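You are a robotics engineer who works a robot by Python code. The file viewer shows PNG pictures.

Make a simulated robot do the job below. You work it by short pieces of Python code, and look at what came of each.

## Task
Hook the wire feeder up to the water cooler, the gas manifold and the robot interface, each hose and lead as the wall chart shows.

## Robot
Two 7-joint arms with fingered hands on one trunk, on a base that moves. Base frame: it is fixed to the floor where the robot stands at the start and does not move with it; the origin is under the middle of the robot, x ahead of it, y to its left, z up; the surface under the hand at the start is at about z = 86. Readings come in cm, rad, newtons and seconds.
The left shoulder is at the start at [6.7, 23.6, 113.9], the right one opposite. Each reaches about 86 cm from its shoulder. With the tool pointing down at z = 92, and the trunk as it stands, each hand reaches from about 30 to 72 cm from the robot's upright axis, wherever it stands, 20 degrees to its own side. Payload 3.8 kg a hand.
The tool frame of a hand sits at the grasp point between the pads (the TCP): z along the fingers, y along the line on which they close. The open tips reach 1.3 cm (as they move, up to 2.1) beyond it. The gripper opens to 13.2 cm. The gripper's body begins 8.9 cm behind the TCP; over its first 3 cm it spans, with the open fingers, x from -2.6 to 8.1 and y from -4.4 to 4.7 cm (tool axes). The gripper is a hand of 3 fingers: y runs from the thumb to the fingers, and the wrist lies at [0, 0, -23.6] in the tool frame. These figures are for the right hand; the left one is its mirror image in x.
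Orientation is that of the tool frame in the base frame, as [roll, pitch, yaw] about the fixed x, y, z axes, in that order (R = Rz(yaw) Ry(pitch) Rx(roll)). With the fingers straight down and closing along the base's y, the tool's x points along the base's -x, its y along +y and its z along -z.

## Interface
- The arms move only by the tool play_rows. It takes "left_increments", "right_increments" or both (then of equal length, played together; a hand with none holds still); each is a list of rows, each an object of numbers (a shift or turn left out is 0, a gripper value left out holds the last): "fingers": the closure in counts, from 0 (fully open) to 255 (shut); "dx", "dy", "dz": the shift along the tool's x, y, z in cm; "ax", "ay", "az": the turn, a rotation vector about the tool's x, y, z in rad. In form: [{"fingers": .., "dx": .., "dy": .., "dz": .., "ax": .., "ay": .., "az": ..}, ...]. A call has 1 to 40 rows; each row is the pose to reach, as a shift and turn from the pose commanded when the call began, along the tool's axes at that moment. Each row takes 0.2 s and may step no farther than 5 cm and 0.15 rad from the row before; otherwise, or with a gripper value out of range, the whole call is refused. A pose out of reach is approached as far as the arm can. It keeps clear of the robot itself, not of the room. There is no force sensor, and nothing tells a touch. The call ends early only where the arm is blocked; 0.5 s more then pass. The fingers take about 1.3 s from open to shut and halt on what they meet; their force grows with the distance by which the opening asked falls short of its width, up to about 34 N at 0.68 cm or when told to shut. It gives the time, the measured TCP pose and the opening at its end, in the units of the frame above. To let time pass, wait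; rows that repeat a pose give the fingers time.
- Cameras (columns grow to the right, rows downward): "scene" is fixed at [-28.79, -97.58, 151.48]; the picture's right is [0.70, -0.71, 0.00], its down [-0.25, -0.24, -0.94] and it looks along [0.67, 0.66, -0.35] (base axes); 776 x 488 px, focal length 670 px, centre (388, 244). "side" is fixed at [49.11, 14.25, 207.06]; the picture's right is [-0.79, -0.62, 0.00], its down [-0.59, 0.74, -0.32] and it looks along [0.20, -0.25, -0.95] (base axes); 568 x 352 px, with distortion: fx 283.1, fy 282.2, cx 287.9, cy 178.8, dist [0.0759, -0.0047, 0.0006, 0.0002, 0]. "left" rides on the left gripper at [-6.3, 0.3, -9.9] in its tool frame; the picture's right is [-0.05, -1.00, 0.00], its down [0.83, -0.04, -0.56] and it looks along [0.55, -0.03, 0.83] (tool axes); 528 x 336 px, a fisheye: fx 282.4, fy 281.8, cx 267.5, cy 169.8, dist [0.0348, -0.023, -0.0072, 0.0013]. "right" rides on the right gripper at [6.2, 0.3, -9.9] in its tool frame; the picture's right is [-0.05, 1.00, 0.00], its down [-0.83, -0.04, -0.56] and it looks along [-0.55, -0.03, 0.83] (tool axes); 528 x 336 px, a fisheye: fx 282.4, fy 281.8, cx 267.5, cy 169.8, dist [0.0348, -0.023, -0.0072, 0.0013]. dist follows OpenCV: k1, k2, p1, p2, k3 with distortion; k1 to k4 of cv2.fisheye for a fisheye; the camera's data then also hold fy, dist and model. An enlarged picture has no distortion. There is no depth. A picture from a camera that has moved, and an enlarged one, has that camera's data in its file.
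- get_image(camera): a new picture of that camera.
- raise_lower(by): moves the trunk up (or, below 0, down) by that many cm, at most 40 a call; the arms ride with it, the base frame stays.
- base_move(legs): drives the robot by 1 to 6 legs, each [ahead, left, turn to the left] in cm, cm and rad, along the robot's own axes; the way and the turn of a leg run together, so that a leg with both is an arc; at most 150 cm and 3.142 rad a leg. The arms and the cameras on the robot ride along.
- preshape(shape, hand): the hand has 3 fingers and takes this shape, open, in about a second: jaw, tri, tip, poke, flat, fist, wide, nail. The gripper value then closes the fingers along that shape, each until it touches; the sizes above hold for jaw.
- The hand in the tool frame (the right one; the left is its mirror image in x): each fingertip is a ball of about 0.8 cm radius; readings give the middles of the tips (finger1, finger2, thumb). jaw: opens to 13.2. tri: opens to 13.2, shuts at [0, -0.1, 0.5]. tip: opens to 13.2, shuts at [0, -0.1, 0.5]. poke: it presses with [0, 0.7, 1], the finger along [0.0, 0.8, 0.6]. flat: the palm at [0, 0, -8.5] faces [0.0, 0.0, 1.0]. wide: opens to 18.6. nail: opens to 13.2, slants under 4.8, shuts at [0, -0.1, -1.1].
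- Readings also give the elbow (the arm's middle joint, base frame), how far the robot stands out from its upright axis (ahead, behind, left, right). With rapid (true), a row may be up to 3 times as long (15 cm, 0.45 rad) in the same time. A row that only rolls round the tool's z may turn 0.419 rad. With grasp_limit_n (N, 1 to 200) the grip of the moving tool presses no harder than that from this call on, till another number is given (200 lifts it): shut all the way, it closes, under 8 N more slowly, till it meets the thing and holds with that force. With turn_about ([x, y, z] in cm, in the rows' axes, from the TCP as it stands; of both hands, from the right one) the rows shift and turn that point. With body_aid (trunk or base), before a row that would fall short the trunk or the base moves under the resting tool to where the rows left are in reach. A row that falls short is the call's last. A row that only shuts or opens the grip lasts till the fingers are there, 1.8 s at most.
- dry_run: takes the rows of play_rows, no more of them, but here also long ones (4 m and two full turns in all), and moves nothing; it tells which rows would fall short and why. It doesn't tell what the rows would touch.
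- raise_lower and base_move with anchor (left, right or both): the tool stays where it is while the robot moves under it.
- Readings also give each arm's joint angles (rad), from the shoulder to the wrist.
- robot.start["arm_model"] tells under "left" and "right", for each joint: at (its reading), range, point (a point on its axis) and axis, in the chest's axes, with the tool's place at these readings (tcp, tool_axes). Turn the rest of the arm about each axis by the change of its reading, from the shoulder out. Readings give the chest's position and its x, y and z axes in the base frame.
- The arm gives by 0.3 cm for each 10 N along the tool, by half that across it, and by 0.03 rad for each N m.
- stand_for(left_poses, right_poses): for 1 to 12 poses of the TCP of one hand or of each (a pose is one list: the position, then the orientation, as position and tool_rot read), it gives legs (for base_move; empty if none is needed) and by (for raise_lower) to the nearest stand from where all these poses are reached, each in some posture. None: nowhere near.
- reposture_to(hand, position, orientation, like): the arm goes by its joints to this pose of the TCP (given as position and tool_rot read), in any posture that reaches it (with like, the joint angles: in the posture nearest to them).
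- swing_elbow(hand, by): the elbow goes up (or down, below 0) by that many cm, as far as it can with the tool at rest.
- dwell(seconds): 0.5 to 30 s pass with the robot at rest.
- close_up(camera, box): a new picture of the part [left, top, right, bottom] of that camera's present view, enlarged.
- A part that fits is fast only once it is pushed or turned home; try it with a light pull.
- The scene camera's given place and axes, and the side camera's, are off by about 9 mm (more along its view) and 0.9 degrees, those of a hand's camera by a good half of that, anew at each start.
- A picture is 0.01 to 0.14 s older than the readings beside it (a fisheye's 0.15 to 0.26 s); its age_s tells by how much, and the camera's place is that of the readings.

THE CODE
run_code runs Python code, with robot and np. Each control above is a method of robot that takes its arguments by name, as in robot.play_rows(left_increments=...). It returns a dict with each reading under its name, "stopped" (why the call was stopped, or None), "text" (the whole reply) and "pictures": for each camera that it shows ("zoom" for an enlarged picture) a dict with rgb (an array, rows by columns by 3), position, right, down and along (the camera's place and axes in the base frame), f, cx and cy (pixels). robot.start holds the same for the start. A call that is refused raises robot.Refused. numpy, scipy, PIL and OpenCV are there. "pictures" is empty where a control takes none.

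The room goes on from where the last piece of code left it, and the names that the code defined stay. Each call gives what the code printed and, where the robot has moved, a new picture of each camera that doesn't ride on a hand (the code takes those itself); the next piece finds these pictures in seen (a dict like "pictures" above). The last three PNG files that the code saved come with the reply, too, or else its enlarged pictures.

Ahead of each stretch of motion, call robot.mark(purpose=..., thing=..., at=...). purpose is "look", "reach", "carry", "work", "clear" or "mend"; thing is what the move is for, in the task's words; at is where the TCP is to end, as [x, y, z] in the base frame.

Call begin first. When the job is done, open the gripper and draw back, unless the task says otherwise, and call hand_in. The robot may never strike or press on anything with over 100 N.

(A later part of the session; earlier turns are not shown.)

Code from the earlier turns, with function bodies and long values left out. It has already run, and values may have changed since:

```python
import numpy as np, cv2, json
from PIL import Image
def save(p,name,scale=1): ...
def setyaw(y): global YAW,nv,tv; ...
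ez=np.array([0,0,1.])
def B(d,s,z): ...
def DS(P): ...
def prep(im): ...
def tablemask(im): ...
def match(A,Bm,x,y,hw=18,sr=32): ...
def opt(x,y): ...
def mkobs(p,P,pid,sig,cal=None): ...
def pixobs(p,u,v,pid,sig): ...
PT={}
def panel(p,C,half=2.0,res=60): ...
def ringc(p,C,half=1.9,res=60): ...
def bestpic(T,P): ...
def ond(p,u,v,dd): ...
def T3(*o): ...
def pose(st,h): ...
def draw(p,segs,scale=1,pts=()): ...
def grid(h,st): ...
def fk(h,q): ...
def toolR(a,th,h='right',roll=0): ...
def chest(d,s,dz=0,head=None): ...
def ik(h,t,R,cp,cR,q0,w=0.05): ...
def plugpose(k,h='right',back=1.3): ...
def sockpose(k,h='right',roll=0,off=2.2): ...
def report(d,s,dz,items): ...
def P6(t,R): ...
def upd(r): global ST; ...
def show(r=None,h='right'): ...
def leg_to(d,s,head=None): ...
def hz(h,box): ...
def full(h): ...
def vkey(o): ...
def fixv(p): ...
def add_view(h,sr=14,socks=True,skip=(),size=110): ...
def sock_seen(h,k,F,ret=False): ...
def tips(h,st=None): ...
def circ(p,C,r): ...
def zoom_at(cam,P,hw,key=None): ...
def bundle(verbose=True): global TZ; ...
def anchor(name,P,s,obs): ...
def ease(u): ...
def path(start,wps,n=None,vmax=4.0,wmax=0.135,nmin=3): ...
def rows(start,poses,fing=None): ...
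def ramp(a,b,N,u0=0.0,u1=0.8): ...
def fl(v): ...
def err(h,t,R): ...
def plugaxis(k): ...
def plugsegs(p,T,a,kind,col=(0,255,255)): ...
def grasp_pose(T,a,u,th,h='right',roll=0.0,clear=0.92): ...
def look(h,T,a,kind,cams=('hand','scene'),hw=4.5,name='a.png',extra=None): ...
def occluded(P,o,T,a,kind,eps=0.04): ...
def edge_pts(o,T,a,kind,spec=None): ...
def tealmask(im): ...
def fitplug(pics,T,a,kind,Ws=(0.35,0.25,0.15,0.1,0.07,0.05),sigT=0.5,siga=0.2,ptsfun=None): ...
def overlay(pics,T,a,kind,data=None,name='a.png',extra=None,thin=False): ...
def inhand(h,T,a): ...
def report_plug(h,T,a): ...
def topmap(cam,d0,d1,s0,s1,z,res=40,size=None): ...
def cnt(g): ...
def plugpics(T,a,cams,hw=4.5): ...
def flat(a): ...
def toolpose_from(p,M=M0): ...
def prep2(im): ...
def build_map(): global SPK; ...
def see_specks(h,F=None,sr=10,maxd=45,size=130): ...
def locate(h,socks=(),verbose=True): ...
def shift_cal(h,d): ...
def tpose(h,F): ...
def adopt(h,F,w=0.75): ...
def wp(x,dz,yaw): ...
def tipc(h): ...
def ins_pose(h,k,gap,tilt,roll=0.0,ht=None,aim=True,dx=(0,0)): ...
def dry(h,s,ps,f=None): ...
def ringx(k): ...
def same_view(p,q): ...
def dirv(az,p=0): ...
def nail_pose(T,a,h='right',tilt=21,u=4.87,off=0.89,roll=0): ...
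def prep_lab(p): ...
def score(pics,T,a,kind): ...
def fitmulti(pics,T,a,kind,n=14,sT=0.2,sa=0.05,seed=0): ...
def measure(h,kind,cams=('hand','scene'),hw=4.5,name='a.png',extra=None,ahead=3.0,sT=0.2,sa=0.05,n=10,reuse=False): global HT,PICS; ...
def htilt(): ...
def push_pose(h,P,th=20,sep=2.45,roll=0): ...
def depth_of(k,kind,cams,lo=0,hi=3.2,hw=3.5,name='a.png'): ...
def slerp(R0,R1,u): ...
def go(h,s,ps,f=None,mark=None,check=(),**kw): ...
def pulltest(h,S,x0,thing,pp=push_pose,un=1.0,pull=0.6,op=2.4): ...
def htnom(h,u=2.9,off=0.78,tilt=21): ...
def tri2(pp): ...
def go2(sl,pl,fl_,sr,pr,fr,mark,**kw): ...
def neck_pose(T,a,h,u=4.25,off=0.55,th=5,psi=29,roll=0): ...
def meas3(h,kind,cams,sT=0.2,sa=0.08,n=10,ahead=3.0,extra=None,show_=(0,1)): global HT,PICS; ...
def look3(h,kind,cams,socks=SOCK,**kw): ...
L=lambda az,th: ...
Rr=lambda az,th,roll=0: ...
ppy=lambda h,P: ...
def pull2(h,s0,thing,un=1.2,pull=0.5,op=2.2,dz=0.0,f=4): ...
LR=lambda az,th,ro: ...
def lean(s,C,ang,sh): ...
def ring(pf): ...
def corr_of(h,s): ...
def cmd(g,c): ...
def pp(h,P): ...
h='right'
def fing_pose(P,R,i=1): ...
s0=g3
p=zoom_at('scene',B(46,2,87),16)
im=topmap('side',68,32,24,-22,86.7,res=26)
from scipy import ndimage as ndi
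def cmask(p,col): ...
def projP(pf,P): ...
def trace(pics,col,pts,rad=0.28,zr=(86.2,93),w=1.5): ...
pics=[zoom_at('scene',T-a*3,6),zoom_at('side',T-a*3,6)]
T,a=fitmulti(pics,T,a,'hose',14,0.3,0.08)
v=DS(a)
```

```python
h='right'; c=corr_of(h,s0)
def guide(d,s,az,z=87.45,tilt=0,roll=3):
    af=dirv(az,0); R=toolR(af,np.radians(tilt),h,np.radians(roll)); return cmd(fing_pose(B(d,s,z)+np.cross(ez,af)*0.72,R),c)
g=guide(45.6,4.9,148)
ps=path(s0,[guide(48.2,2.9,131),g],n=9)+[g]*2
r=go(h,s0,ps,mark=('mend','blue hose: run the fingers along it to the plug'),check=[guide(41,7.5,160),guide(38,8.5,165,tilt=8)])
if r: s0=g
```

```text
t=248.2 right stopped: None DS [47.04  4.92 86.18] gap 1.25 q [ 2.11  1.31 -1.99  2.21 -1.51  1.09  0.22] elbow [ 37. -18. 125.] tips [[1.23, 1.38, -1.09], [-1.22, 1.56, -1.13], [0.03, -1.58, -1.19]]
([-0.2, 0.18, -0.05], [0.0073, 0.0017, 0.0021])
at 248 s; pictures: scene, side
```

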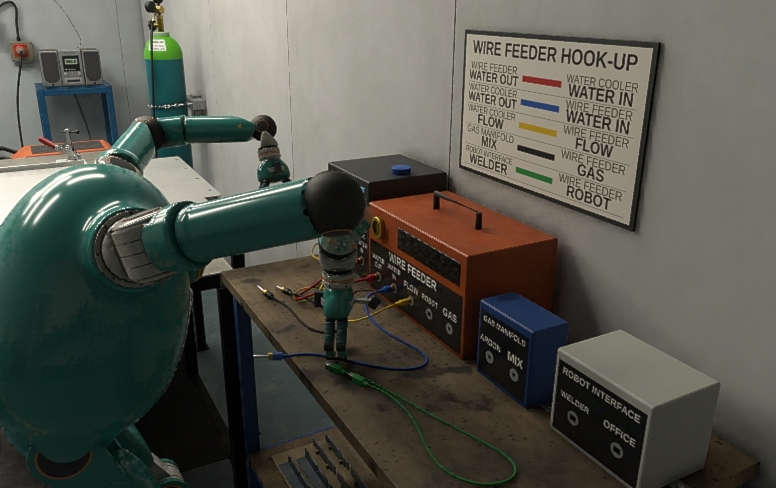

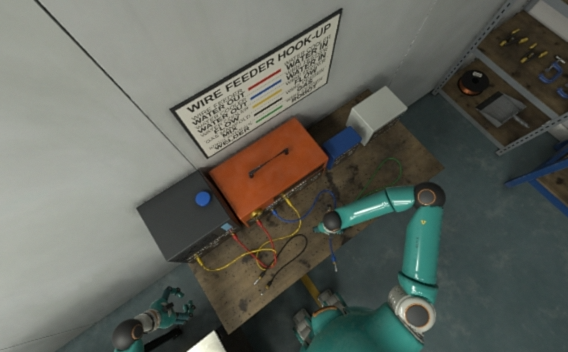

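```python
F=locate('right'); adopt('right',F); print([DS(x).round(2) for x in tips(h)])
p=zoom_at('scene',B(44,5,87),16); save(p,'b.png',1.5)
im=topmap('side',68,26,24,-22,86.7,res=22); save(im,'c.png')
save(full('right'),'a.png',2)
```

```text
located right specks 22 socks 0 inliers 22 med 0.61 corr [0.1858, -0.0479, -0.1206, -0.0001, -0.0003, 0.0004]
picture - reading [-0.05 -0.07  0.05] [ 0.0018  0.0016 -0.0007]
[array([47.34,  3.09, 87.37]), array([45.17,  4.24, 87.42]), array([47.9 ,  6.23, 87.34])]
at 248 s; pictures: b.png, c.png, a.png
```

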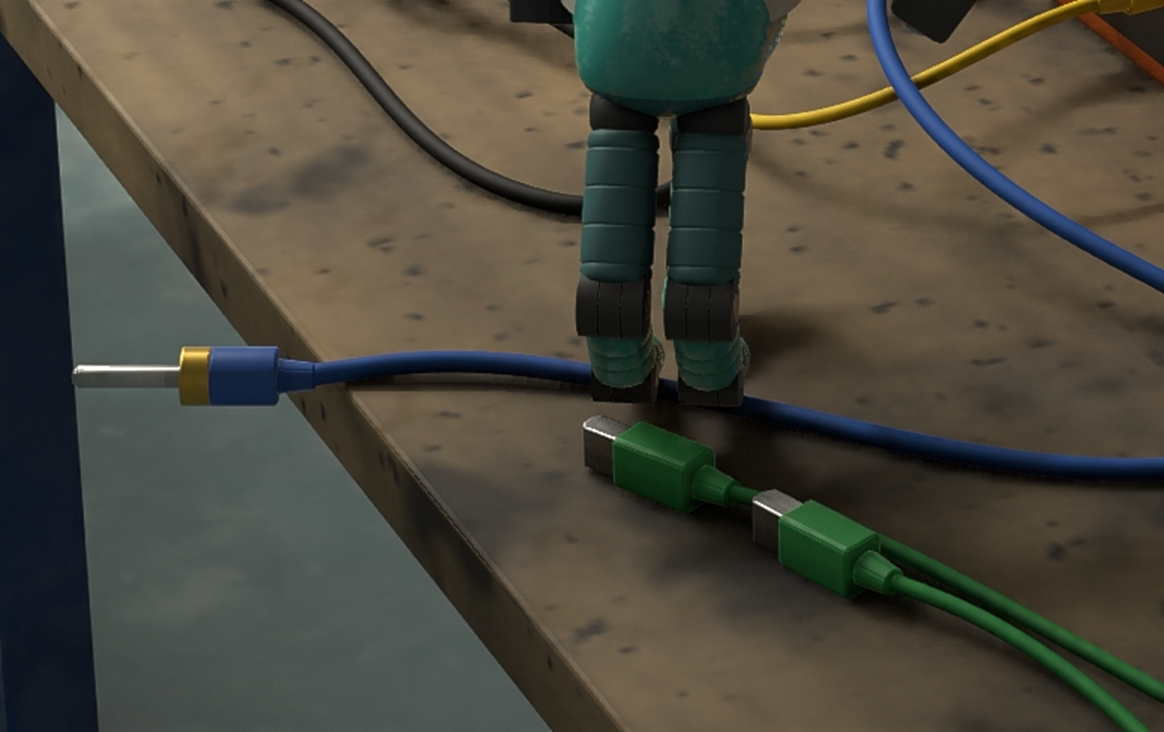

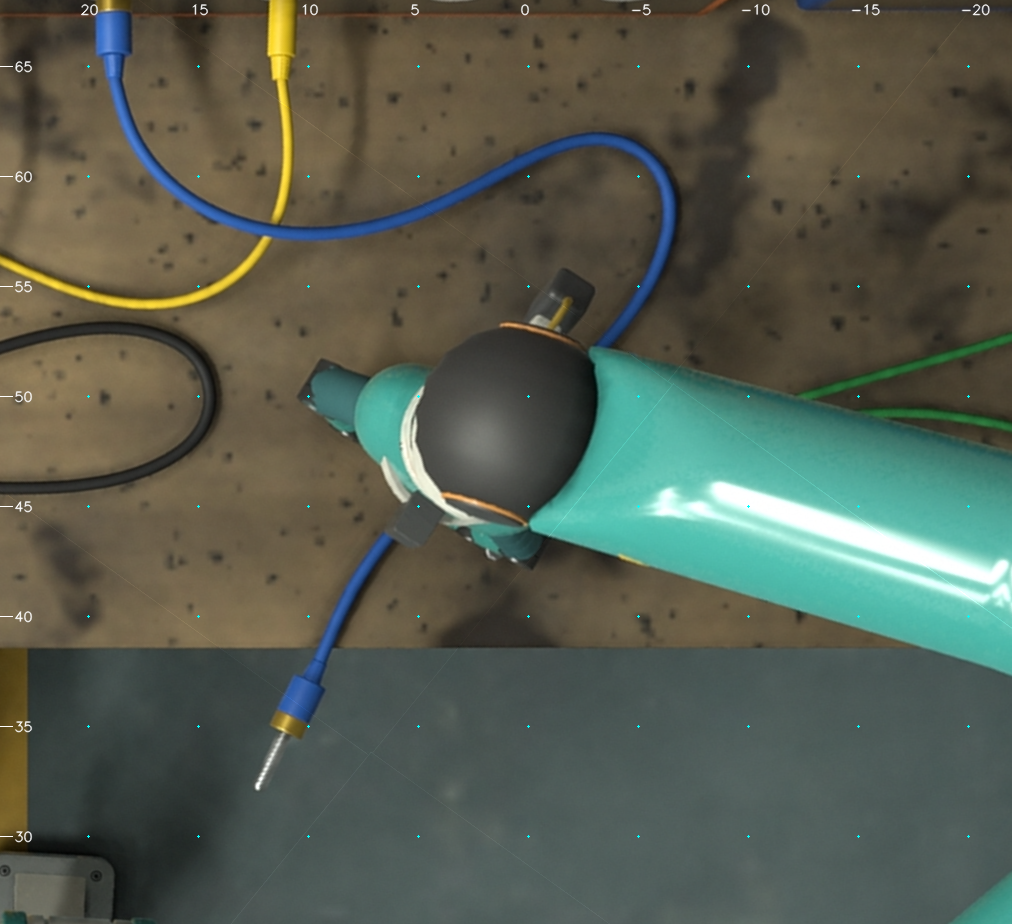

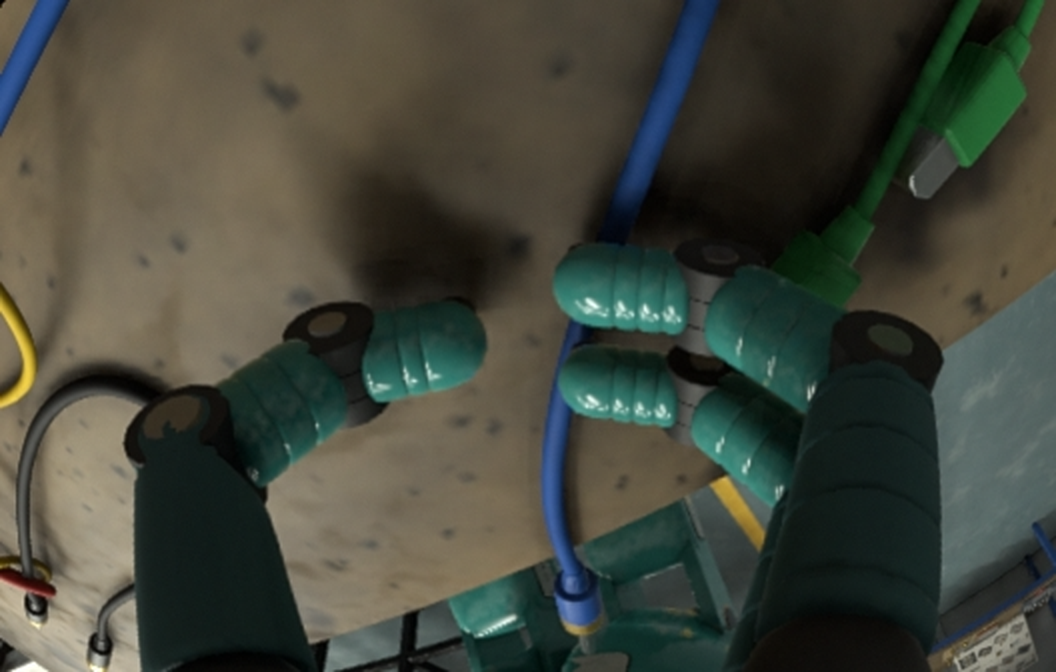

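```python
T=B(32.2,12.3,86.2); a=dirv(152,-3)
pics=[zoom_at('scene',T-a*3,6),zoom_at('side',T-a*3,6),zoom_at('right',T-a*4,3.5)]
T,a=fitmulti(pics,T,a,'hose',20,0.4,0.1); v=DS(a); print(DS(T).round(2),DS(T-a*4.2).round(2),'az %.1f pitch %.1f'%(np.degrees(np.arctan2(v[1],v[0])),np.degrees(np.arcsin(v[2]))))
overlay(pics,T,a,'hose',name='a.png'); im=Image.open('a.png'); im.resize((1690,im.height*1690//im.width)).save('a.png'); Tb1,ab1=T,a
for tl,ro in ((14,0),(14,10),(20,0),(20,12),(20,-12)):
    g=nail_pose(T,a,h,tl,5.0,0.05,np.radians(ro)); gh=(g[0]+ez*3,g[1])
    ps=path(s0,[(s0[0]+ez*2.5,s0[1]),gh,g]); d=robot.dry_run(right_increments=rows(s0,ps)); print(tl,ro,d['text'][:300])
```

```text
scores [216, 212, 210, 208, 206, 206] spread [0.0, 0.41, 0.38, 0.04, 0.4, 0.4]
[32.21 12.47 86.1 ] [35.97 10.6  86.08] az 153.6 pitch 0.2
14 0 every row is in reach
right fingertips at the last pose, as now bent (base frame): [[37.8, -2.1, 85.9], [36.0, -0.6, 86.5], [39.0, 0.9, 86.3]]
14 10 every row is in reach
right fingertips at the last pose, as now bent (base frame): [[37.8, -2.1, 86.1], [36.1, -0.5, 86.7], [39.0, 0.9, 86.0]]
20 0 every row is in reach
right fingertips at the last pose, as now bent (base frame): [[37.8, -2.0, 85.8], [36.0, -0.6, 86.6], [39.0, 0.9, 86.3]]
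20 12 every row is in reach
right fingertips at the last pose, as now bent (base frame): [[37.7, -2.1, 86.1], [36.1, -0.5, 86.9], [39.0, 0.9, 86.0]]
20 -12 every row is in reach
right fingertips at the last pose, as now bent (base frame): [[37.8, -2.0, 85.5], [36.0, -0.6, 86.3], [38.9, 0.9, 86.6]]
at 248 s; pictures: scene, side, a.png
```

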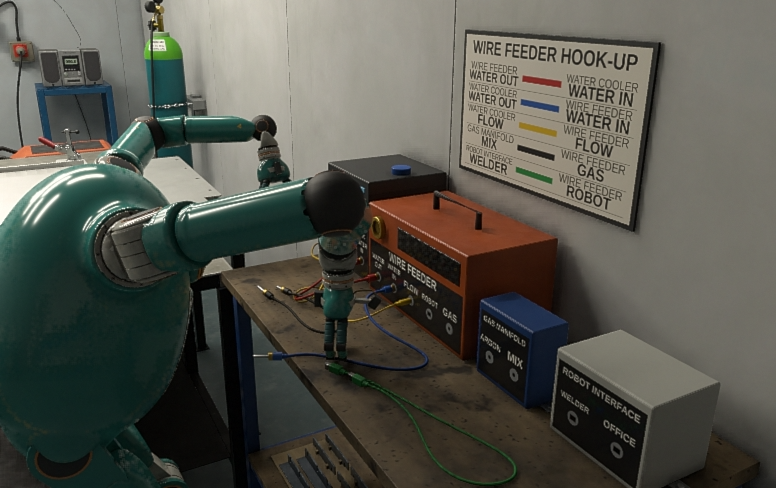

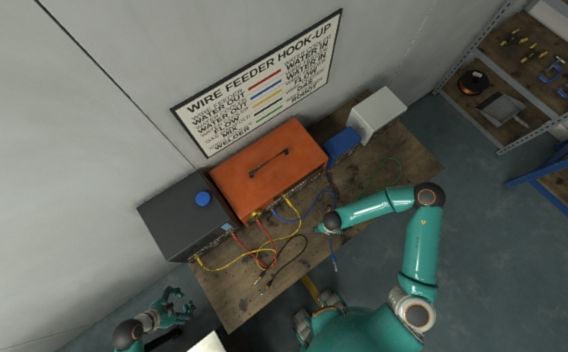

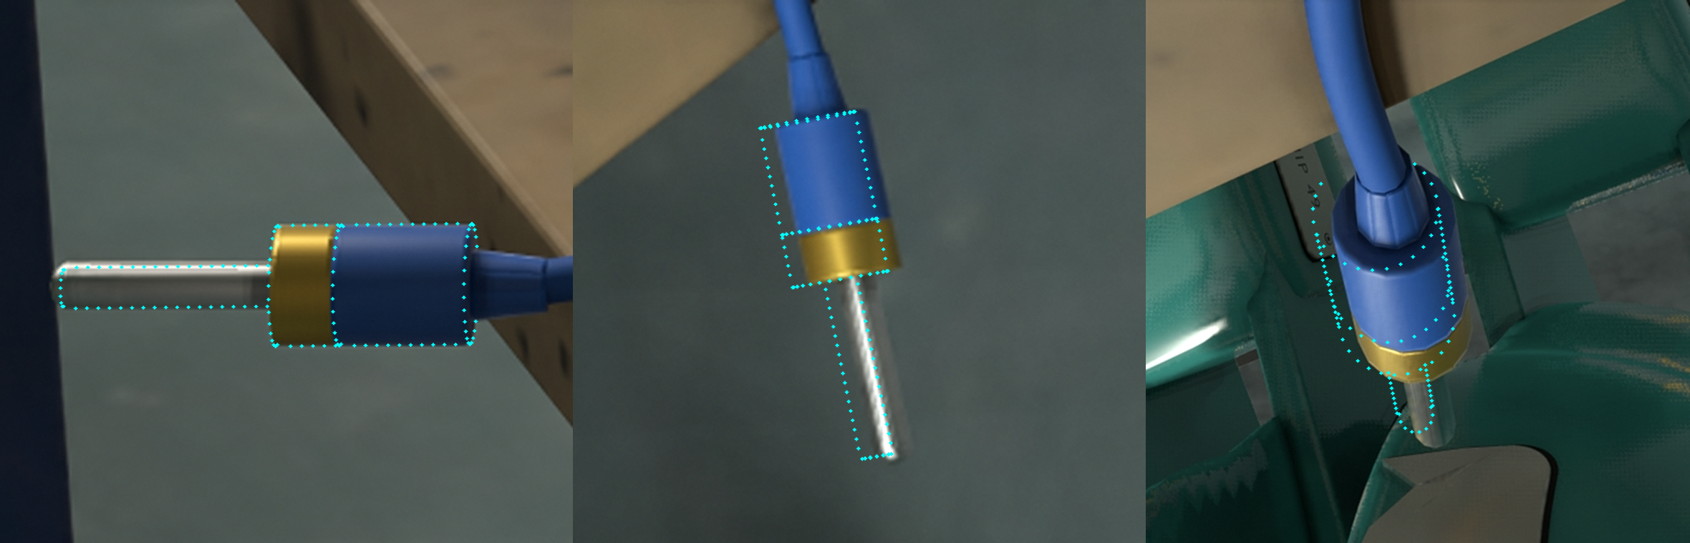

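```python
h='right'; T=Tb1-tv*0.25
g=nail_pose(T+ez*2.8,ab1,h,14,5.0,0.05,np.radians(-8)); g=cmd(g,c)
ps=path(s0,[(s0[0]+ez*1.8,s0[1]),((s0[0]+g[0])/2+ez*1.6,slerp(s0[1],g[1],0.5)),g],vmax=2.5)+[g]*2
r=go(h,s0,ps,[None]*2+[cnt(2.6)]*(len(ps)-2),mark=('reach','blue hose: second plug',g[0]-ez*2.8),grasp_limit_n=25)
if r: s0=g
```

```text
t=250.3 right stopped: None DS [36.4  10.07 87.87] gap 2.62 q [ 2.13  1.49 -1.97  2.51 -1.38  0.92  0.13] elbow [ 33. -21. 124.] tips [[1.12, 2.06, -1.05], [-1.27, 2.09, -1.12], [-0.03, -2.36, -1.27]]
([-0.27, 0.07, 0.04], [0.0083, 0.0046, 0.0041])
at 250 s; pictures: scene, side
```

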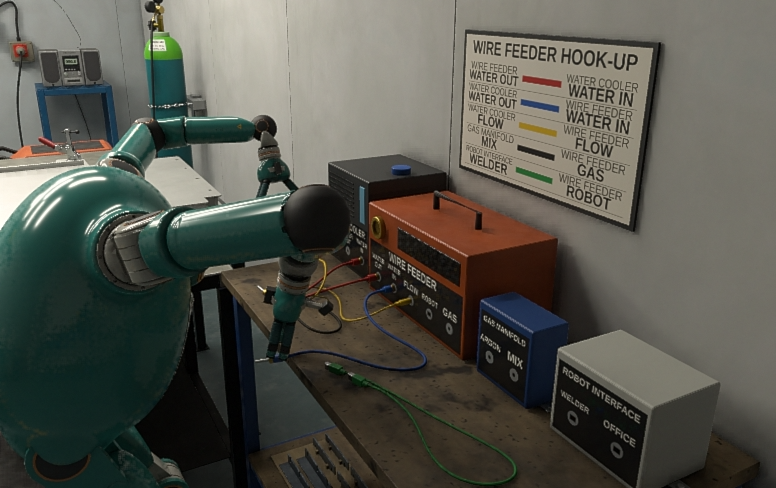

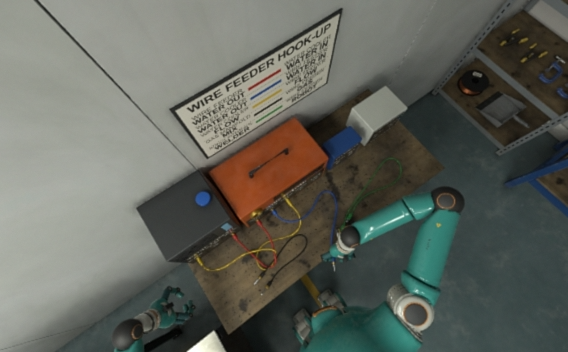

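```python
HT=inhand(h,T,ab1)
try: T,a=look3(h,'hose',['right','scene','side'],socks=(),sT=0.4,sa=0.1,n=16,extra=tipc(h))
except Exception as e: print(e)
```

```text
picture - reading [-0.21 -0.11  0.04] [-0.0006 -0.0006  0.0002]
scores [161, 156, 139, 137, 133, 131] spread [0.0, 0.3, 0.76, 1.28, 1.24, 1.12]
tip [32.41 12.46 84.76] az 152.2 pitch -12.0 | in hand [-3.6  -0.05  4.21] tilt 26.4 yaw 0.4
   finger u 6.55 lateral 2.16 above 2.35   finger u 4.44 lateral 2.17 above 3.36   finger u 5.65 lateral -2.27 above 2.97
at 250 s; pictures: a.png
```

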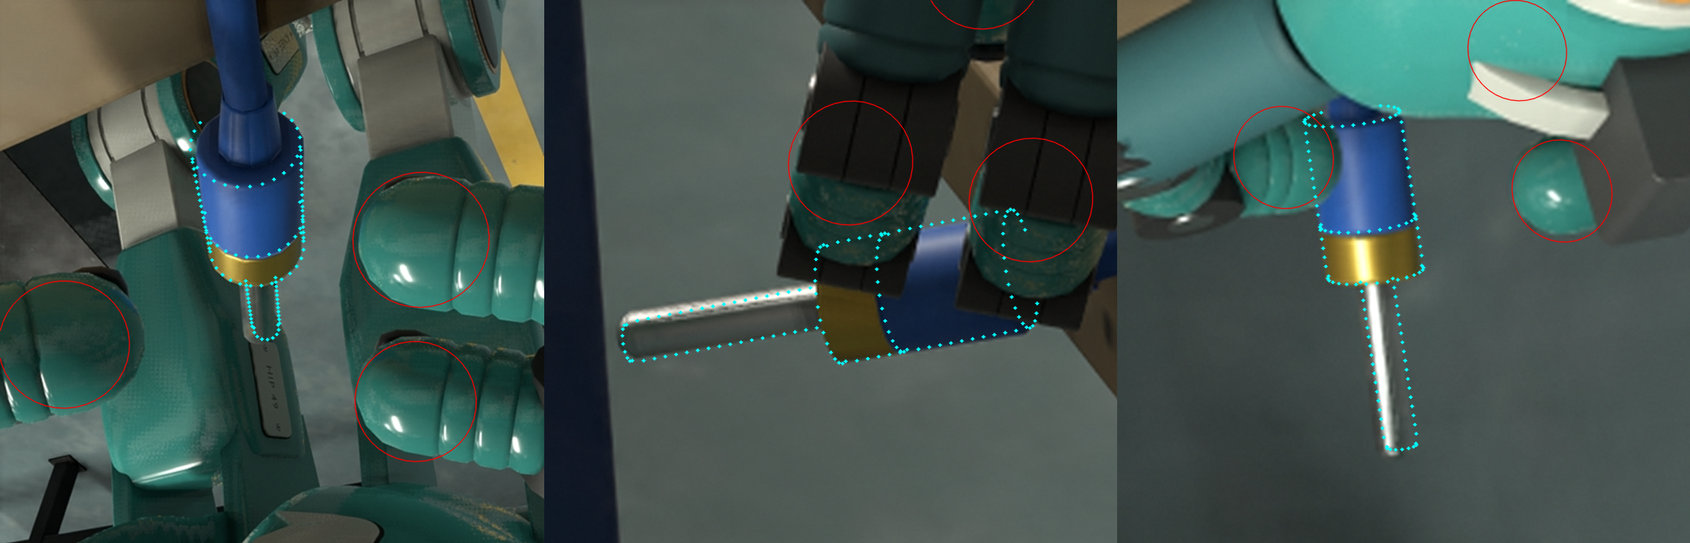

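```python
h='right'; c=corr_of(h,s0)
for tl,ro in ((18,-9),(20,-9),(22,-9),(24,-9)):
    g=cmd(nail_pose(T,a,h,tl,5.05,0.05,np.radians(ro)),c)
    ps=path(s0,[g],n=5)+[g]
    d=robot.dry_run(right_increments=rows(s0,ps)); print(tl,ro,d['text'][:200])
    if 'every row' in d['text']: break
r=go(h,s0,ps,[cnt(2.25)]*6,mark=('reach','blue hose: second plug'))
if r: s0=g
```

```text
18 -9 right hand would fall short: row 3, 4, 5, 6 (row 3: joint 3, 4 at its end (1 is at the shoulder); short by 0.4 cm and 0.017 rad; another posture of the arm reaches the last pose; with body_aid the rob
20 -9 every row is in reach
right fingertips at the last pose, as now bent (base frame): [[37.8, -2.8, 85.3], [36.0, -1.2, 85.7], [39.9, 1.2, 86.3]]
t=252.0 right stopped: None DS [37.02 10.57 85.03] gap 2.39 q [ 2.5   1.16 -2.55  2.52 -1.69  0.49  0.44] elbow [ 37. -13. 132.] tips [[1.21, 2.05, -1.08], [-1.17, 1.9, -1.11], [-0.02, -1.99, -1.32]]
([-0.07, 0.26, 0.37], [0.0082, 0.0033, 0.009])
at 252 s; pictures: scene, side
```

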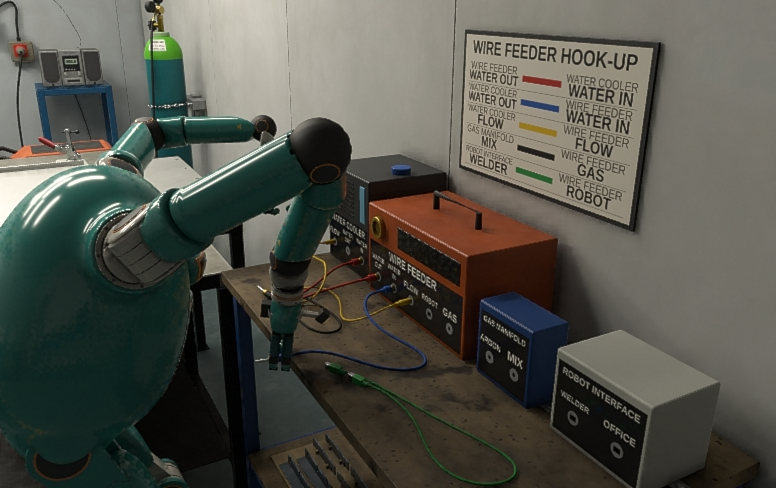

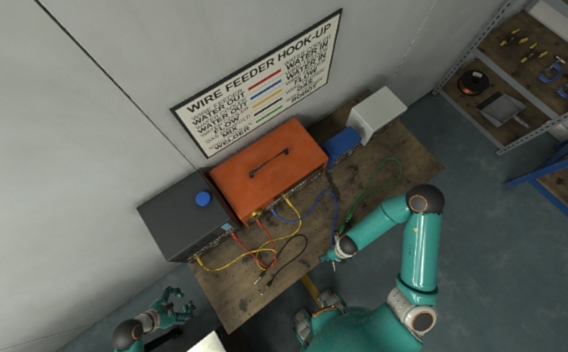

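```python
HT=inhand(h,T,a); T,a=look3(h,'hose',['right','scene','side'],socks=(),sT=0.15,sa=0.04,extra=tipc(h))
```

```text
picture - reading [-0.12  0.09 -0.26] [ 0.0047 -0.0064 -0.0042]
scores [151, 151, 149, 149, 148, 148] spread [0.0, 0.42, 0.42, 0.42, 0.05, 0.42]
tip [32.39 12.48 84.76] az 152.3 pitch -10.6 | in hand [-4.84  0.31  0.69] tilt 18.6 yaw -0.4
   finger u 6.31 lateral 1.70 above -0.25   finger u 4.06 lateral 1.57 above 0.50   finger u 5.19 lateral -2.33 above 0.35
at 252 s; pictures: a.png
```

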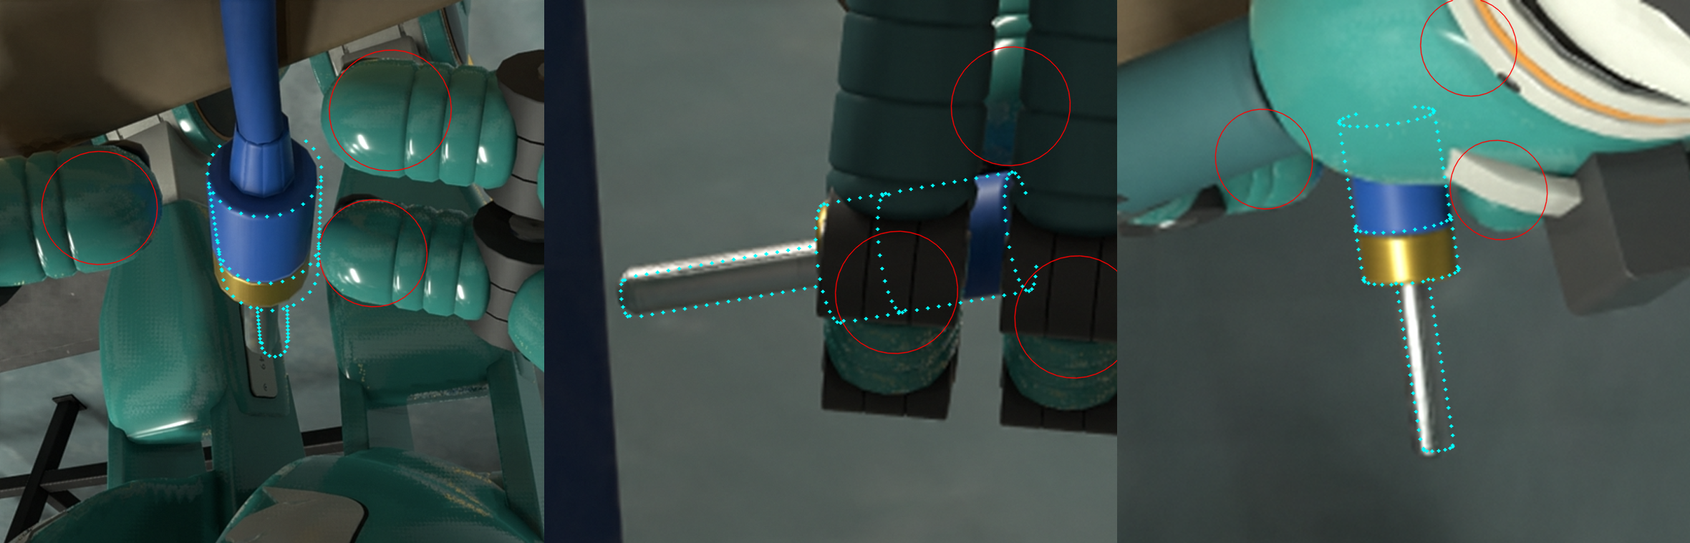

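```python
g=(s0[0]+a*0.18-ez*0.1,s0[1])
d=robot.dry_run(right_increments=rows(s0,[g]))
if 'every row' not in d['text']: g=s0; print(d['text'][:200])
r=go(h,s0,[g,g],[None,255],grasp_limit_n=7); s0=g
```

```text
right hand would fall short: row 1 (row 1: joint 3, 4 at its end (1 is at the shoulder); short by 0.4 cm and 0.0 rad; another posture of the arm reaches the last pose; with body_aid the robot looks fo
t=253.3 right stopped: None DS [37.03 10.58 84.99] gap 0.96 q [ 2.49  1.16 -2.55  2.52 -1.69  0.49  0.44] elbow [ 37. -13. 132.] tips [[1.12, 1.15, -1.08], [-1.17, 1.05, -1.12], [-0.06, -1.45, -1.33]]
([-0.06, 0.27, 0.33], [0.0064, 0.0041, 0.0092])
at 253 s; pictures: scene, side
```

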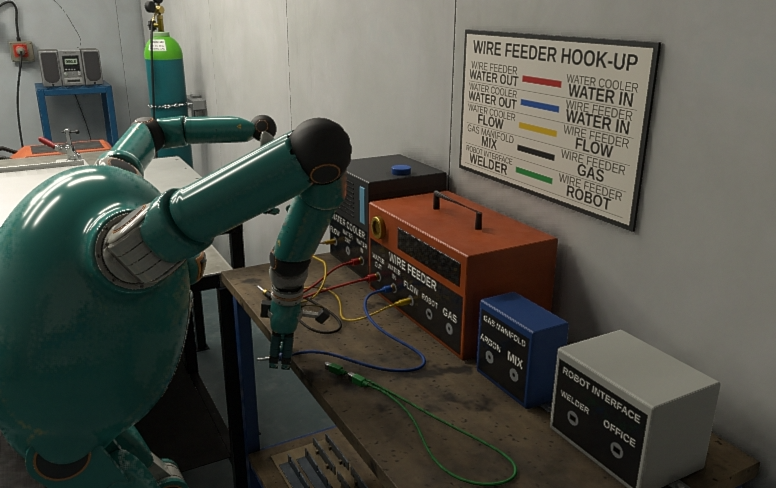

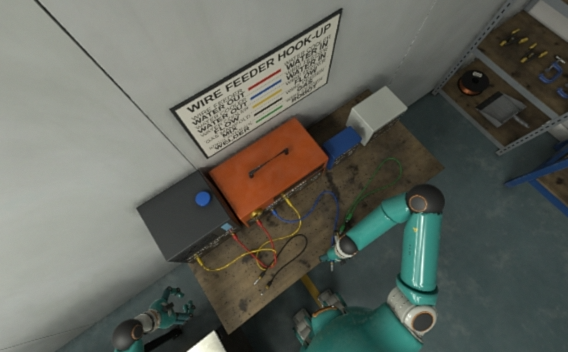

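```python
HT=inhand(h,T,a); T,a=look3(h,'hose',['right','scene','side'],socks=(),sT=0.2,sa=0.06,extra=tipc(h))
im=topmap('side',70,37,58,0,89,res=26); save(im,'c.png')
pics=[zoom_at('scene',B(57,42,91),16),zoom_at('side',B(57,42,91),16),zoom_at('left',B(59,44,91),13)]
tr=trace(pics,'yellow',[(62,53.3),(60.5,52),(59.3,50),(58.8,47),(58.7,44),(58.5,41),(58.3,38),(57.5,35),(56,31)],rad=0.2,zr=(88,97),w=2.5)
```

```text
picture - reading [-0.12 -0.   -0.17] [ 0.0024 -0.0051 -0.0024]
scores [102, 95, 93, 93, 92, 92] spread [0.0, 0.84, 0.9, 1.44, 1.05, 0.81]
tip [32.9  12.99 83.95] az 147.7 pitch -18.6 | in hand [-4.51 -0.28  1.6 ] tilt 27.3 yaw -3.5
   finger u 6.31 lateral 1.05 above -0.20   finger u 4.29 lateral 1.07 above 0.76   finger u 5.22 lateral -1.49 above 0.54
[62.12 53.16 88.  ] [ 0.07  0.19 -0.25]
[60.95 51.63 90.92] [-0.25  0.2   0.2 ]
[60.04 49.75 90.56] [-0.25  0.2   0.2 ]
[59.34 46.95 90.52] [0.16 0.2  0.2 ]
[59.08 43.98 91.08] [0.2 0.2 0.2]
[58.92 40.97 91.64] [0.2 0.2 0.2]
[58.56 37.96 91.92] [0.2 0.2 0.2]
[57.52 34.99 91.88] [0.2 0.2 0.2]
[55.68 31.12 91.56] [0.2 0.2 0.2]
at 253 s; pictures: a.png, c.png
```

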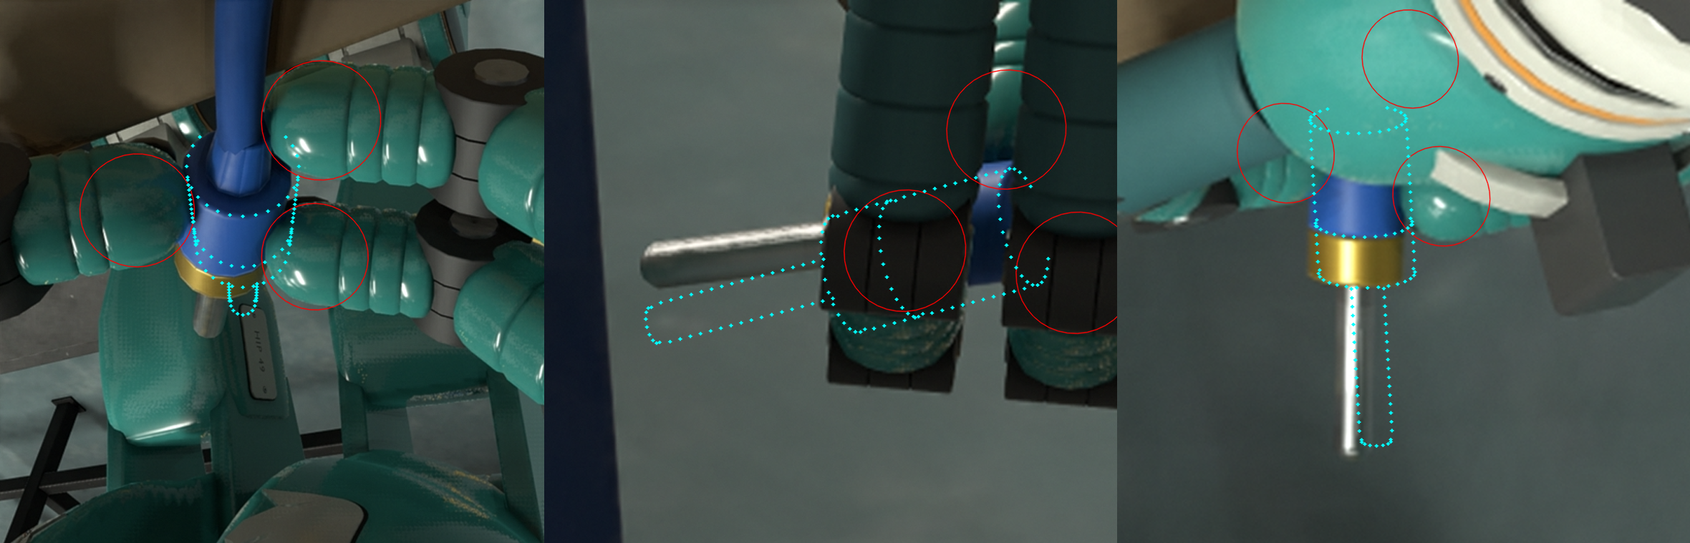

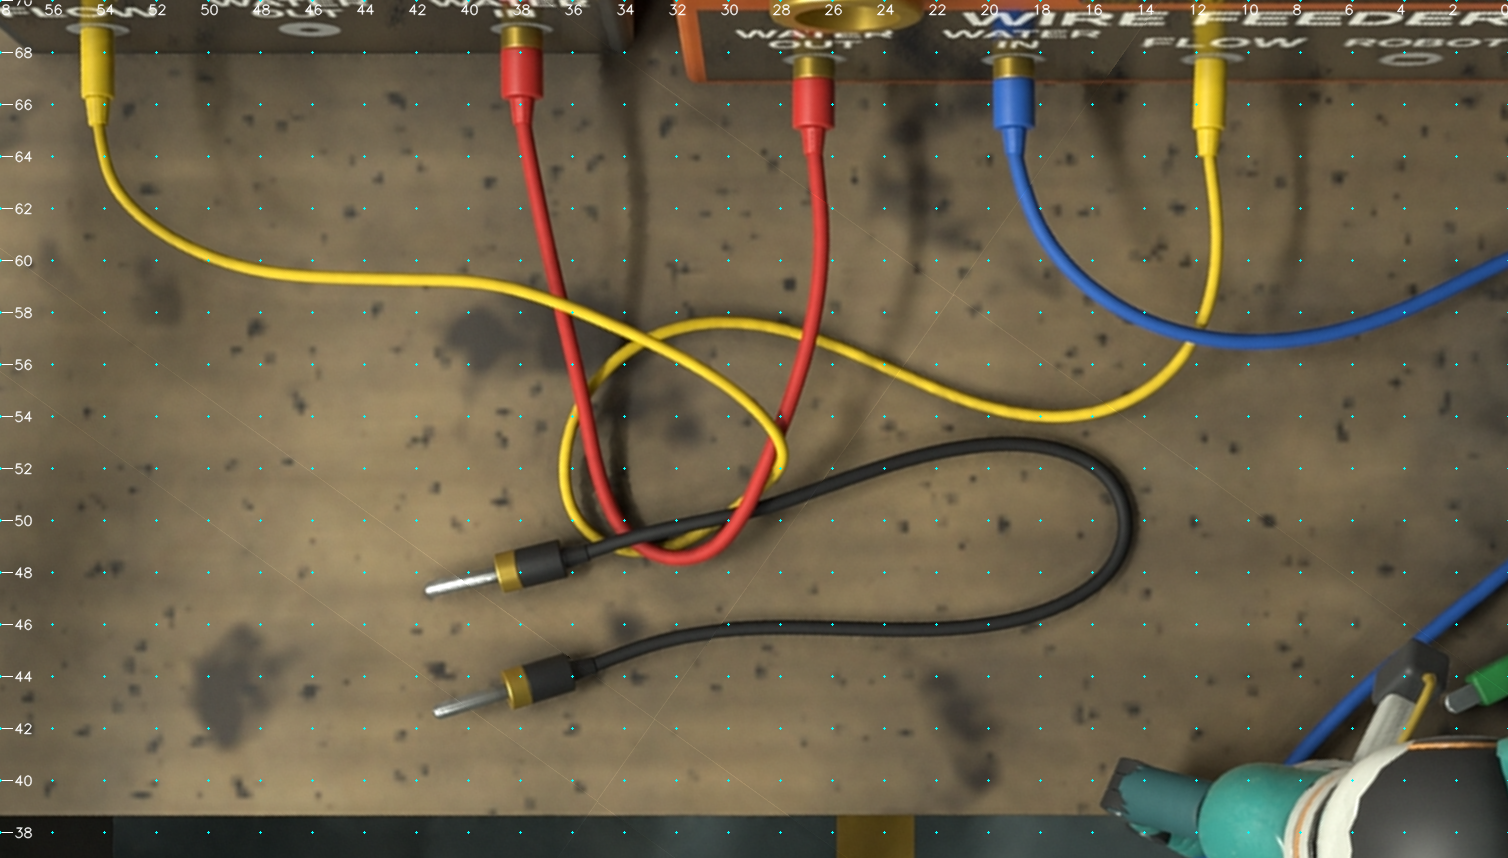

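```python
a0=dirv(141,-10); C=T-a*4.6; T0=C+a0*4.6+ez*0.15
HT=inhand(h,T0,a0); T,a=meas3(h,'hose',['right','scene','side'],sT=0.12,sa=0.04,n=16,extra=tipc(h))
```

```text
scores [140, 138, 134, 134, 134, 133] spread [0.0, 0.42, 0.09, 0.08, 0.15, 0.09]
tip [32.94 13.44 84.52] az 141.8 pitch -10.8 | in hand [-4.73 -0.79  1.12] tilt 20.6 yaw -10.6
   finger u 6.50 lateral 0.74 above -0.05   finger u 4.39 lateral 1.03 above 0.72   finger u 5.02 lateral -1.59 above 0.71
at 253 s; pictures: a.png
```

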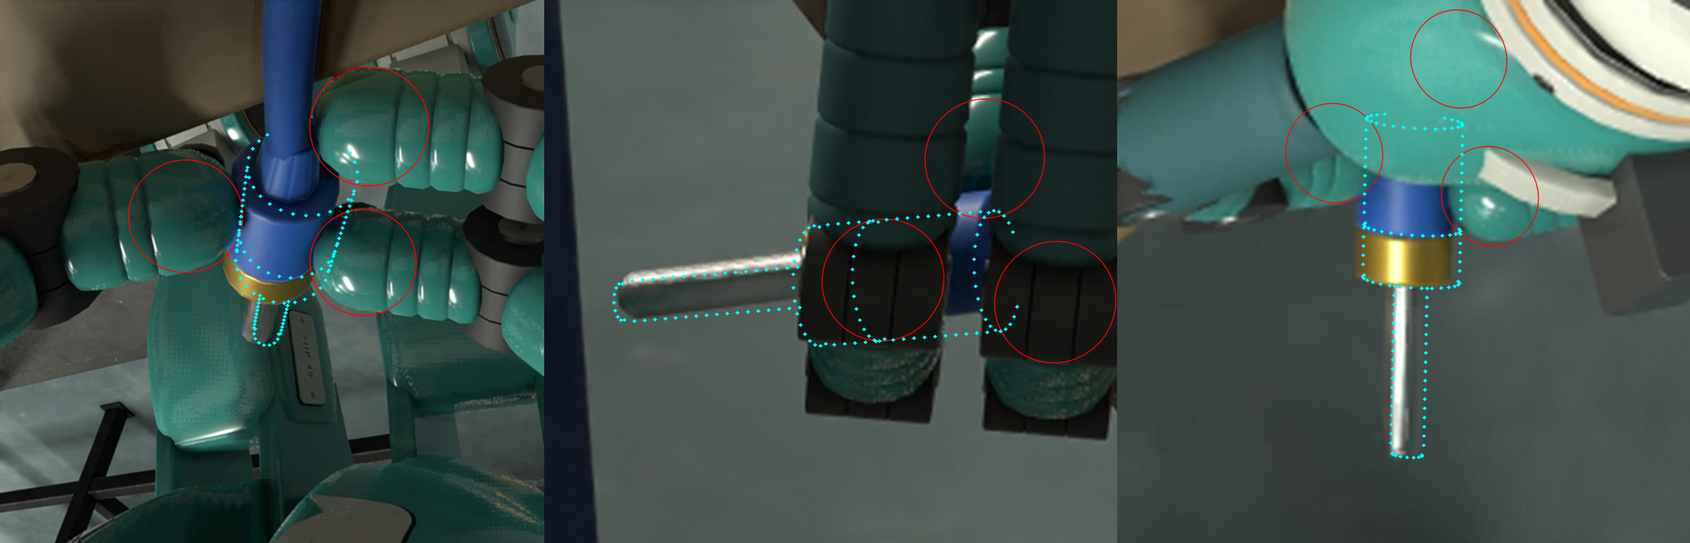

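```python
h='right'
HT=(HT[0]+np.array([0,-0.22,-0.2]),HT[1])
pre=ins_pose(h,'C_WO',1.2,htilt(),np.radians(13)); pre=(pre[0]+ez*0.8+B(0.2,-0.2,0),pre[1]); print(DS(pre[0]).round(2))
w=[(s0[0]+ez*2.5+nv*1.2,s0[1]),(B(44,16,93.5),Rr(135,16,-4)),(B(52,27,97),Rr(100,19,0)),(B(55,39,97),Rr(62,20,6)),(B(58.5,45.3,95),Rr(22,20,12)),pre]
ps=path(s0,w,vmax=3.0,wmax=0.12)+[pre]*2; print(len(ps))
chk=[ins_pose(h,'C_WO',-3.7,htilt(),np.radians(13))]
r=go(h,s0,ps,mark=('carry','blue hose: plug to cooler WATER OUT'),check=chk)
if r: s0=pre
```

```text
[62.56 45.86 91.04]
33
t=260.1 right stopped: None DS [62.27 46.04 91.16] gap 0.77 q [ 2.65  0.04 -2.45  1.32 -0.36  0.38  2.41] elbow [ 38.  22. 130.] tips [[1.23, 1.13, -1.08], [-1.19, 1.25, -1.06], [0.04, -1.51, -1.24]]
([-0.29, 0.19, 0.12], [0.0064, 0.0009, 0.0023])
at 260 s; pictures: scene, side
```

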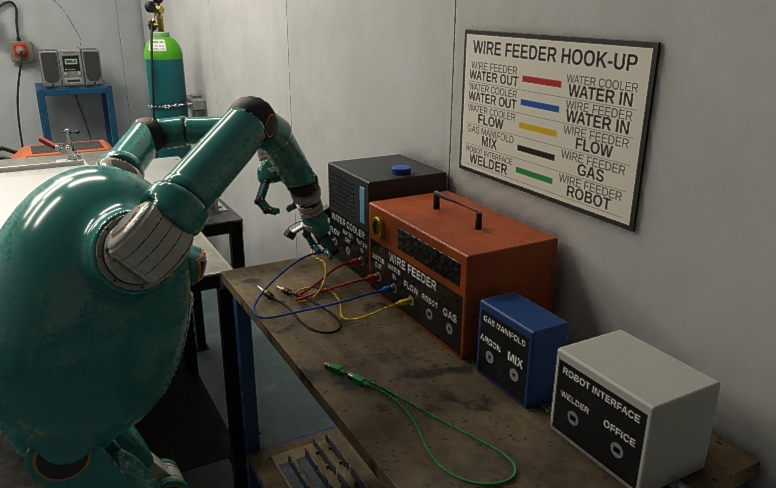

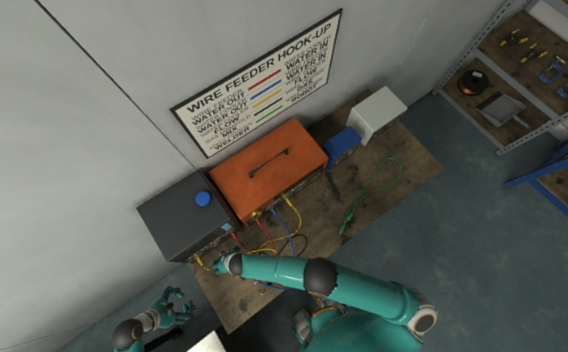

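```python
T,a=look3(h,'hose',['right','left'],sT=0.3,sa=0.1,n=16,extra=ringx('C_WO'))
print('to socket',DS(PT['C_WO']-T).round(2))
```

```text
picture - reading [-0.03  0.03  0.07] [-0.0022  0.0008  0.0001]
scores [118, 112, 112, 111, 111, 102] spread [0.0, 0.11, 0.11, 0.1, 0.11, 1.49]
tip [67.08 46.2  91.74] az 4.7 pitch -1.5 | in hand [-4.65 -0.65  1.23] tilt 23.1 yaw -6.4
   finger u 6.47 lateral 1.06 above -0.22   finger u 4.26 lateral 1.42 above 0.62   finger u 5.15 lateral -1.44 above 0.46
to socket [ 1.34 -0.44 -0.75]
at 263 s; pictures: a.png
```

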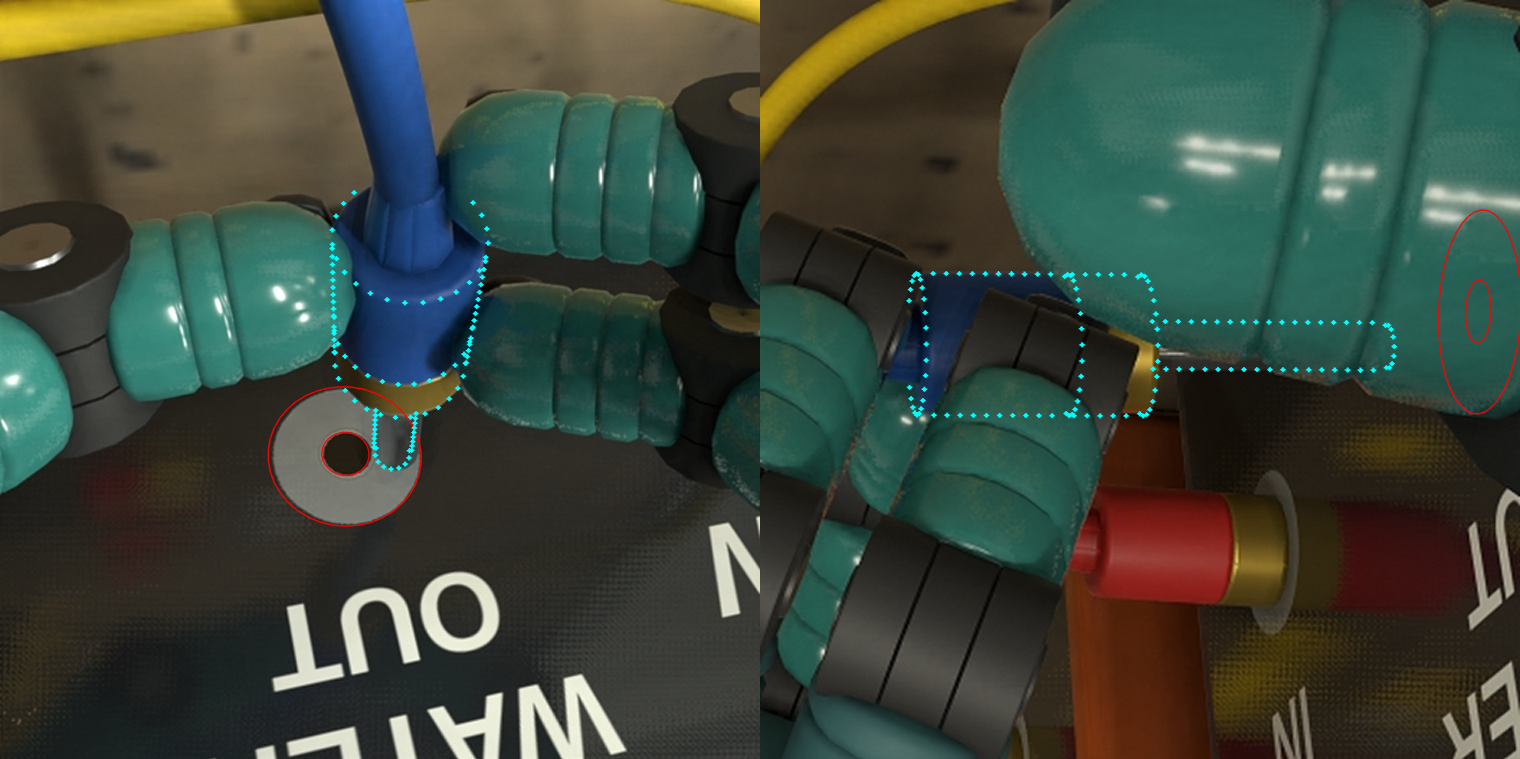

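```python
T,a=meas3(h,'hose',['right','left','scene'],sT=0.1,sa=0.03,n=10,extra=ringx('C_WO'))
print('to socket',DS(PT['C_WO']-T).round(2))
c=corr_of(h,s0); RO=np.radians(13)
g=cmd(ins_pose(h,'C_WO',0.3,htilt(),RO),c)
ps=path(s0,[g],n=4)+[g]*2
r=go(h,s0,ps,mark=('carry','blue hose: plug into cooler WATER OUT',g[0]+nv*1.5)); s0=g
```

```text
scores [154, 154, 154, 154, 152, 150] spread [0.0, 0.0, 0.0, 0.01, 0.02, 0.04]
tip [67.09 46.26 91.76] az 5.4 pitch -1.0 | in hand [-4.67 -0.59  1.23] tilt 22.8 yaw -5.7
   finger u 6.48 lateral 1.08 above -0.18   finger u 4.26 lateral 1.42 above 0.65   finger u 5.18 lateral -1.43 above 0.47
to socket [ 1.33 -0.5  -0.76]
t=269.3 right stopped: None DS [63.21 45.9  90.4 ] gap 0.76 q [ 2.65 -0.02 -2.51  1.28 -0.32  0.38  2.51] elbow [ 37.  23. 129.] tips [[1.23, 1.13, -1.08], [-1.19, 1.25, -1.06], [0.04, -1.51, -1.24]]
([-0.4, 0.09, 0.21], [0.0028, 0.0061, -0.0])
at 269 s; pictures: scene, side, a.png
```

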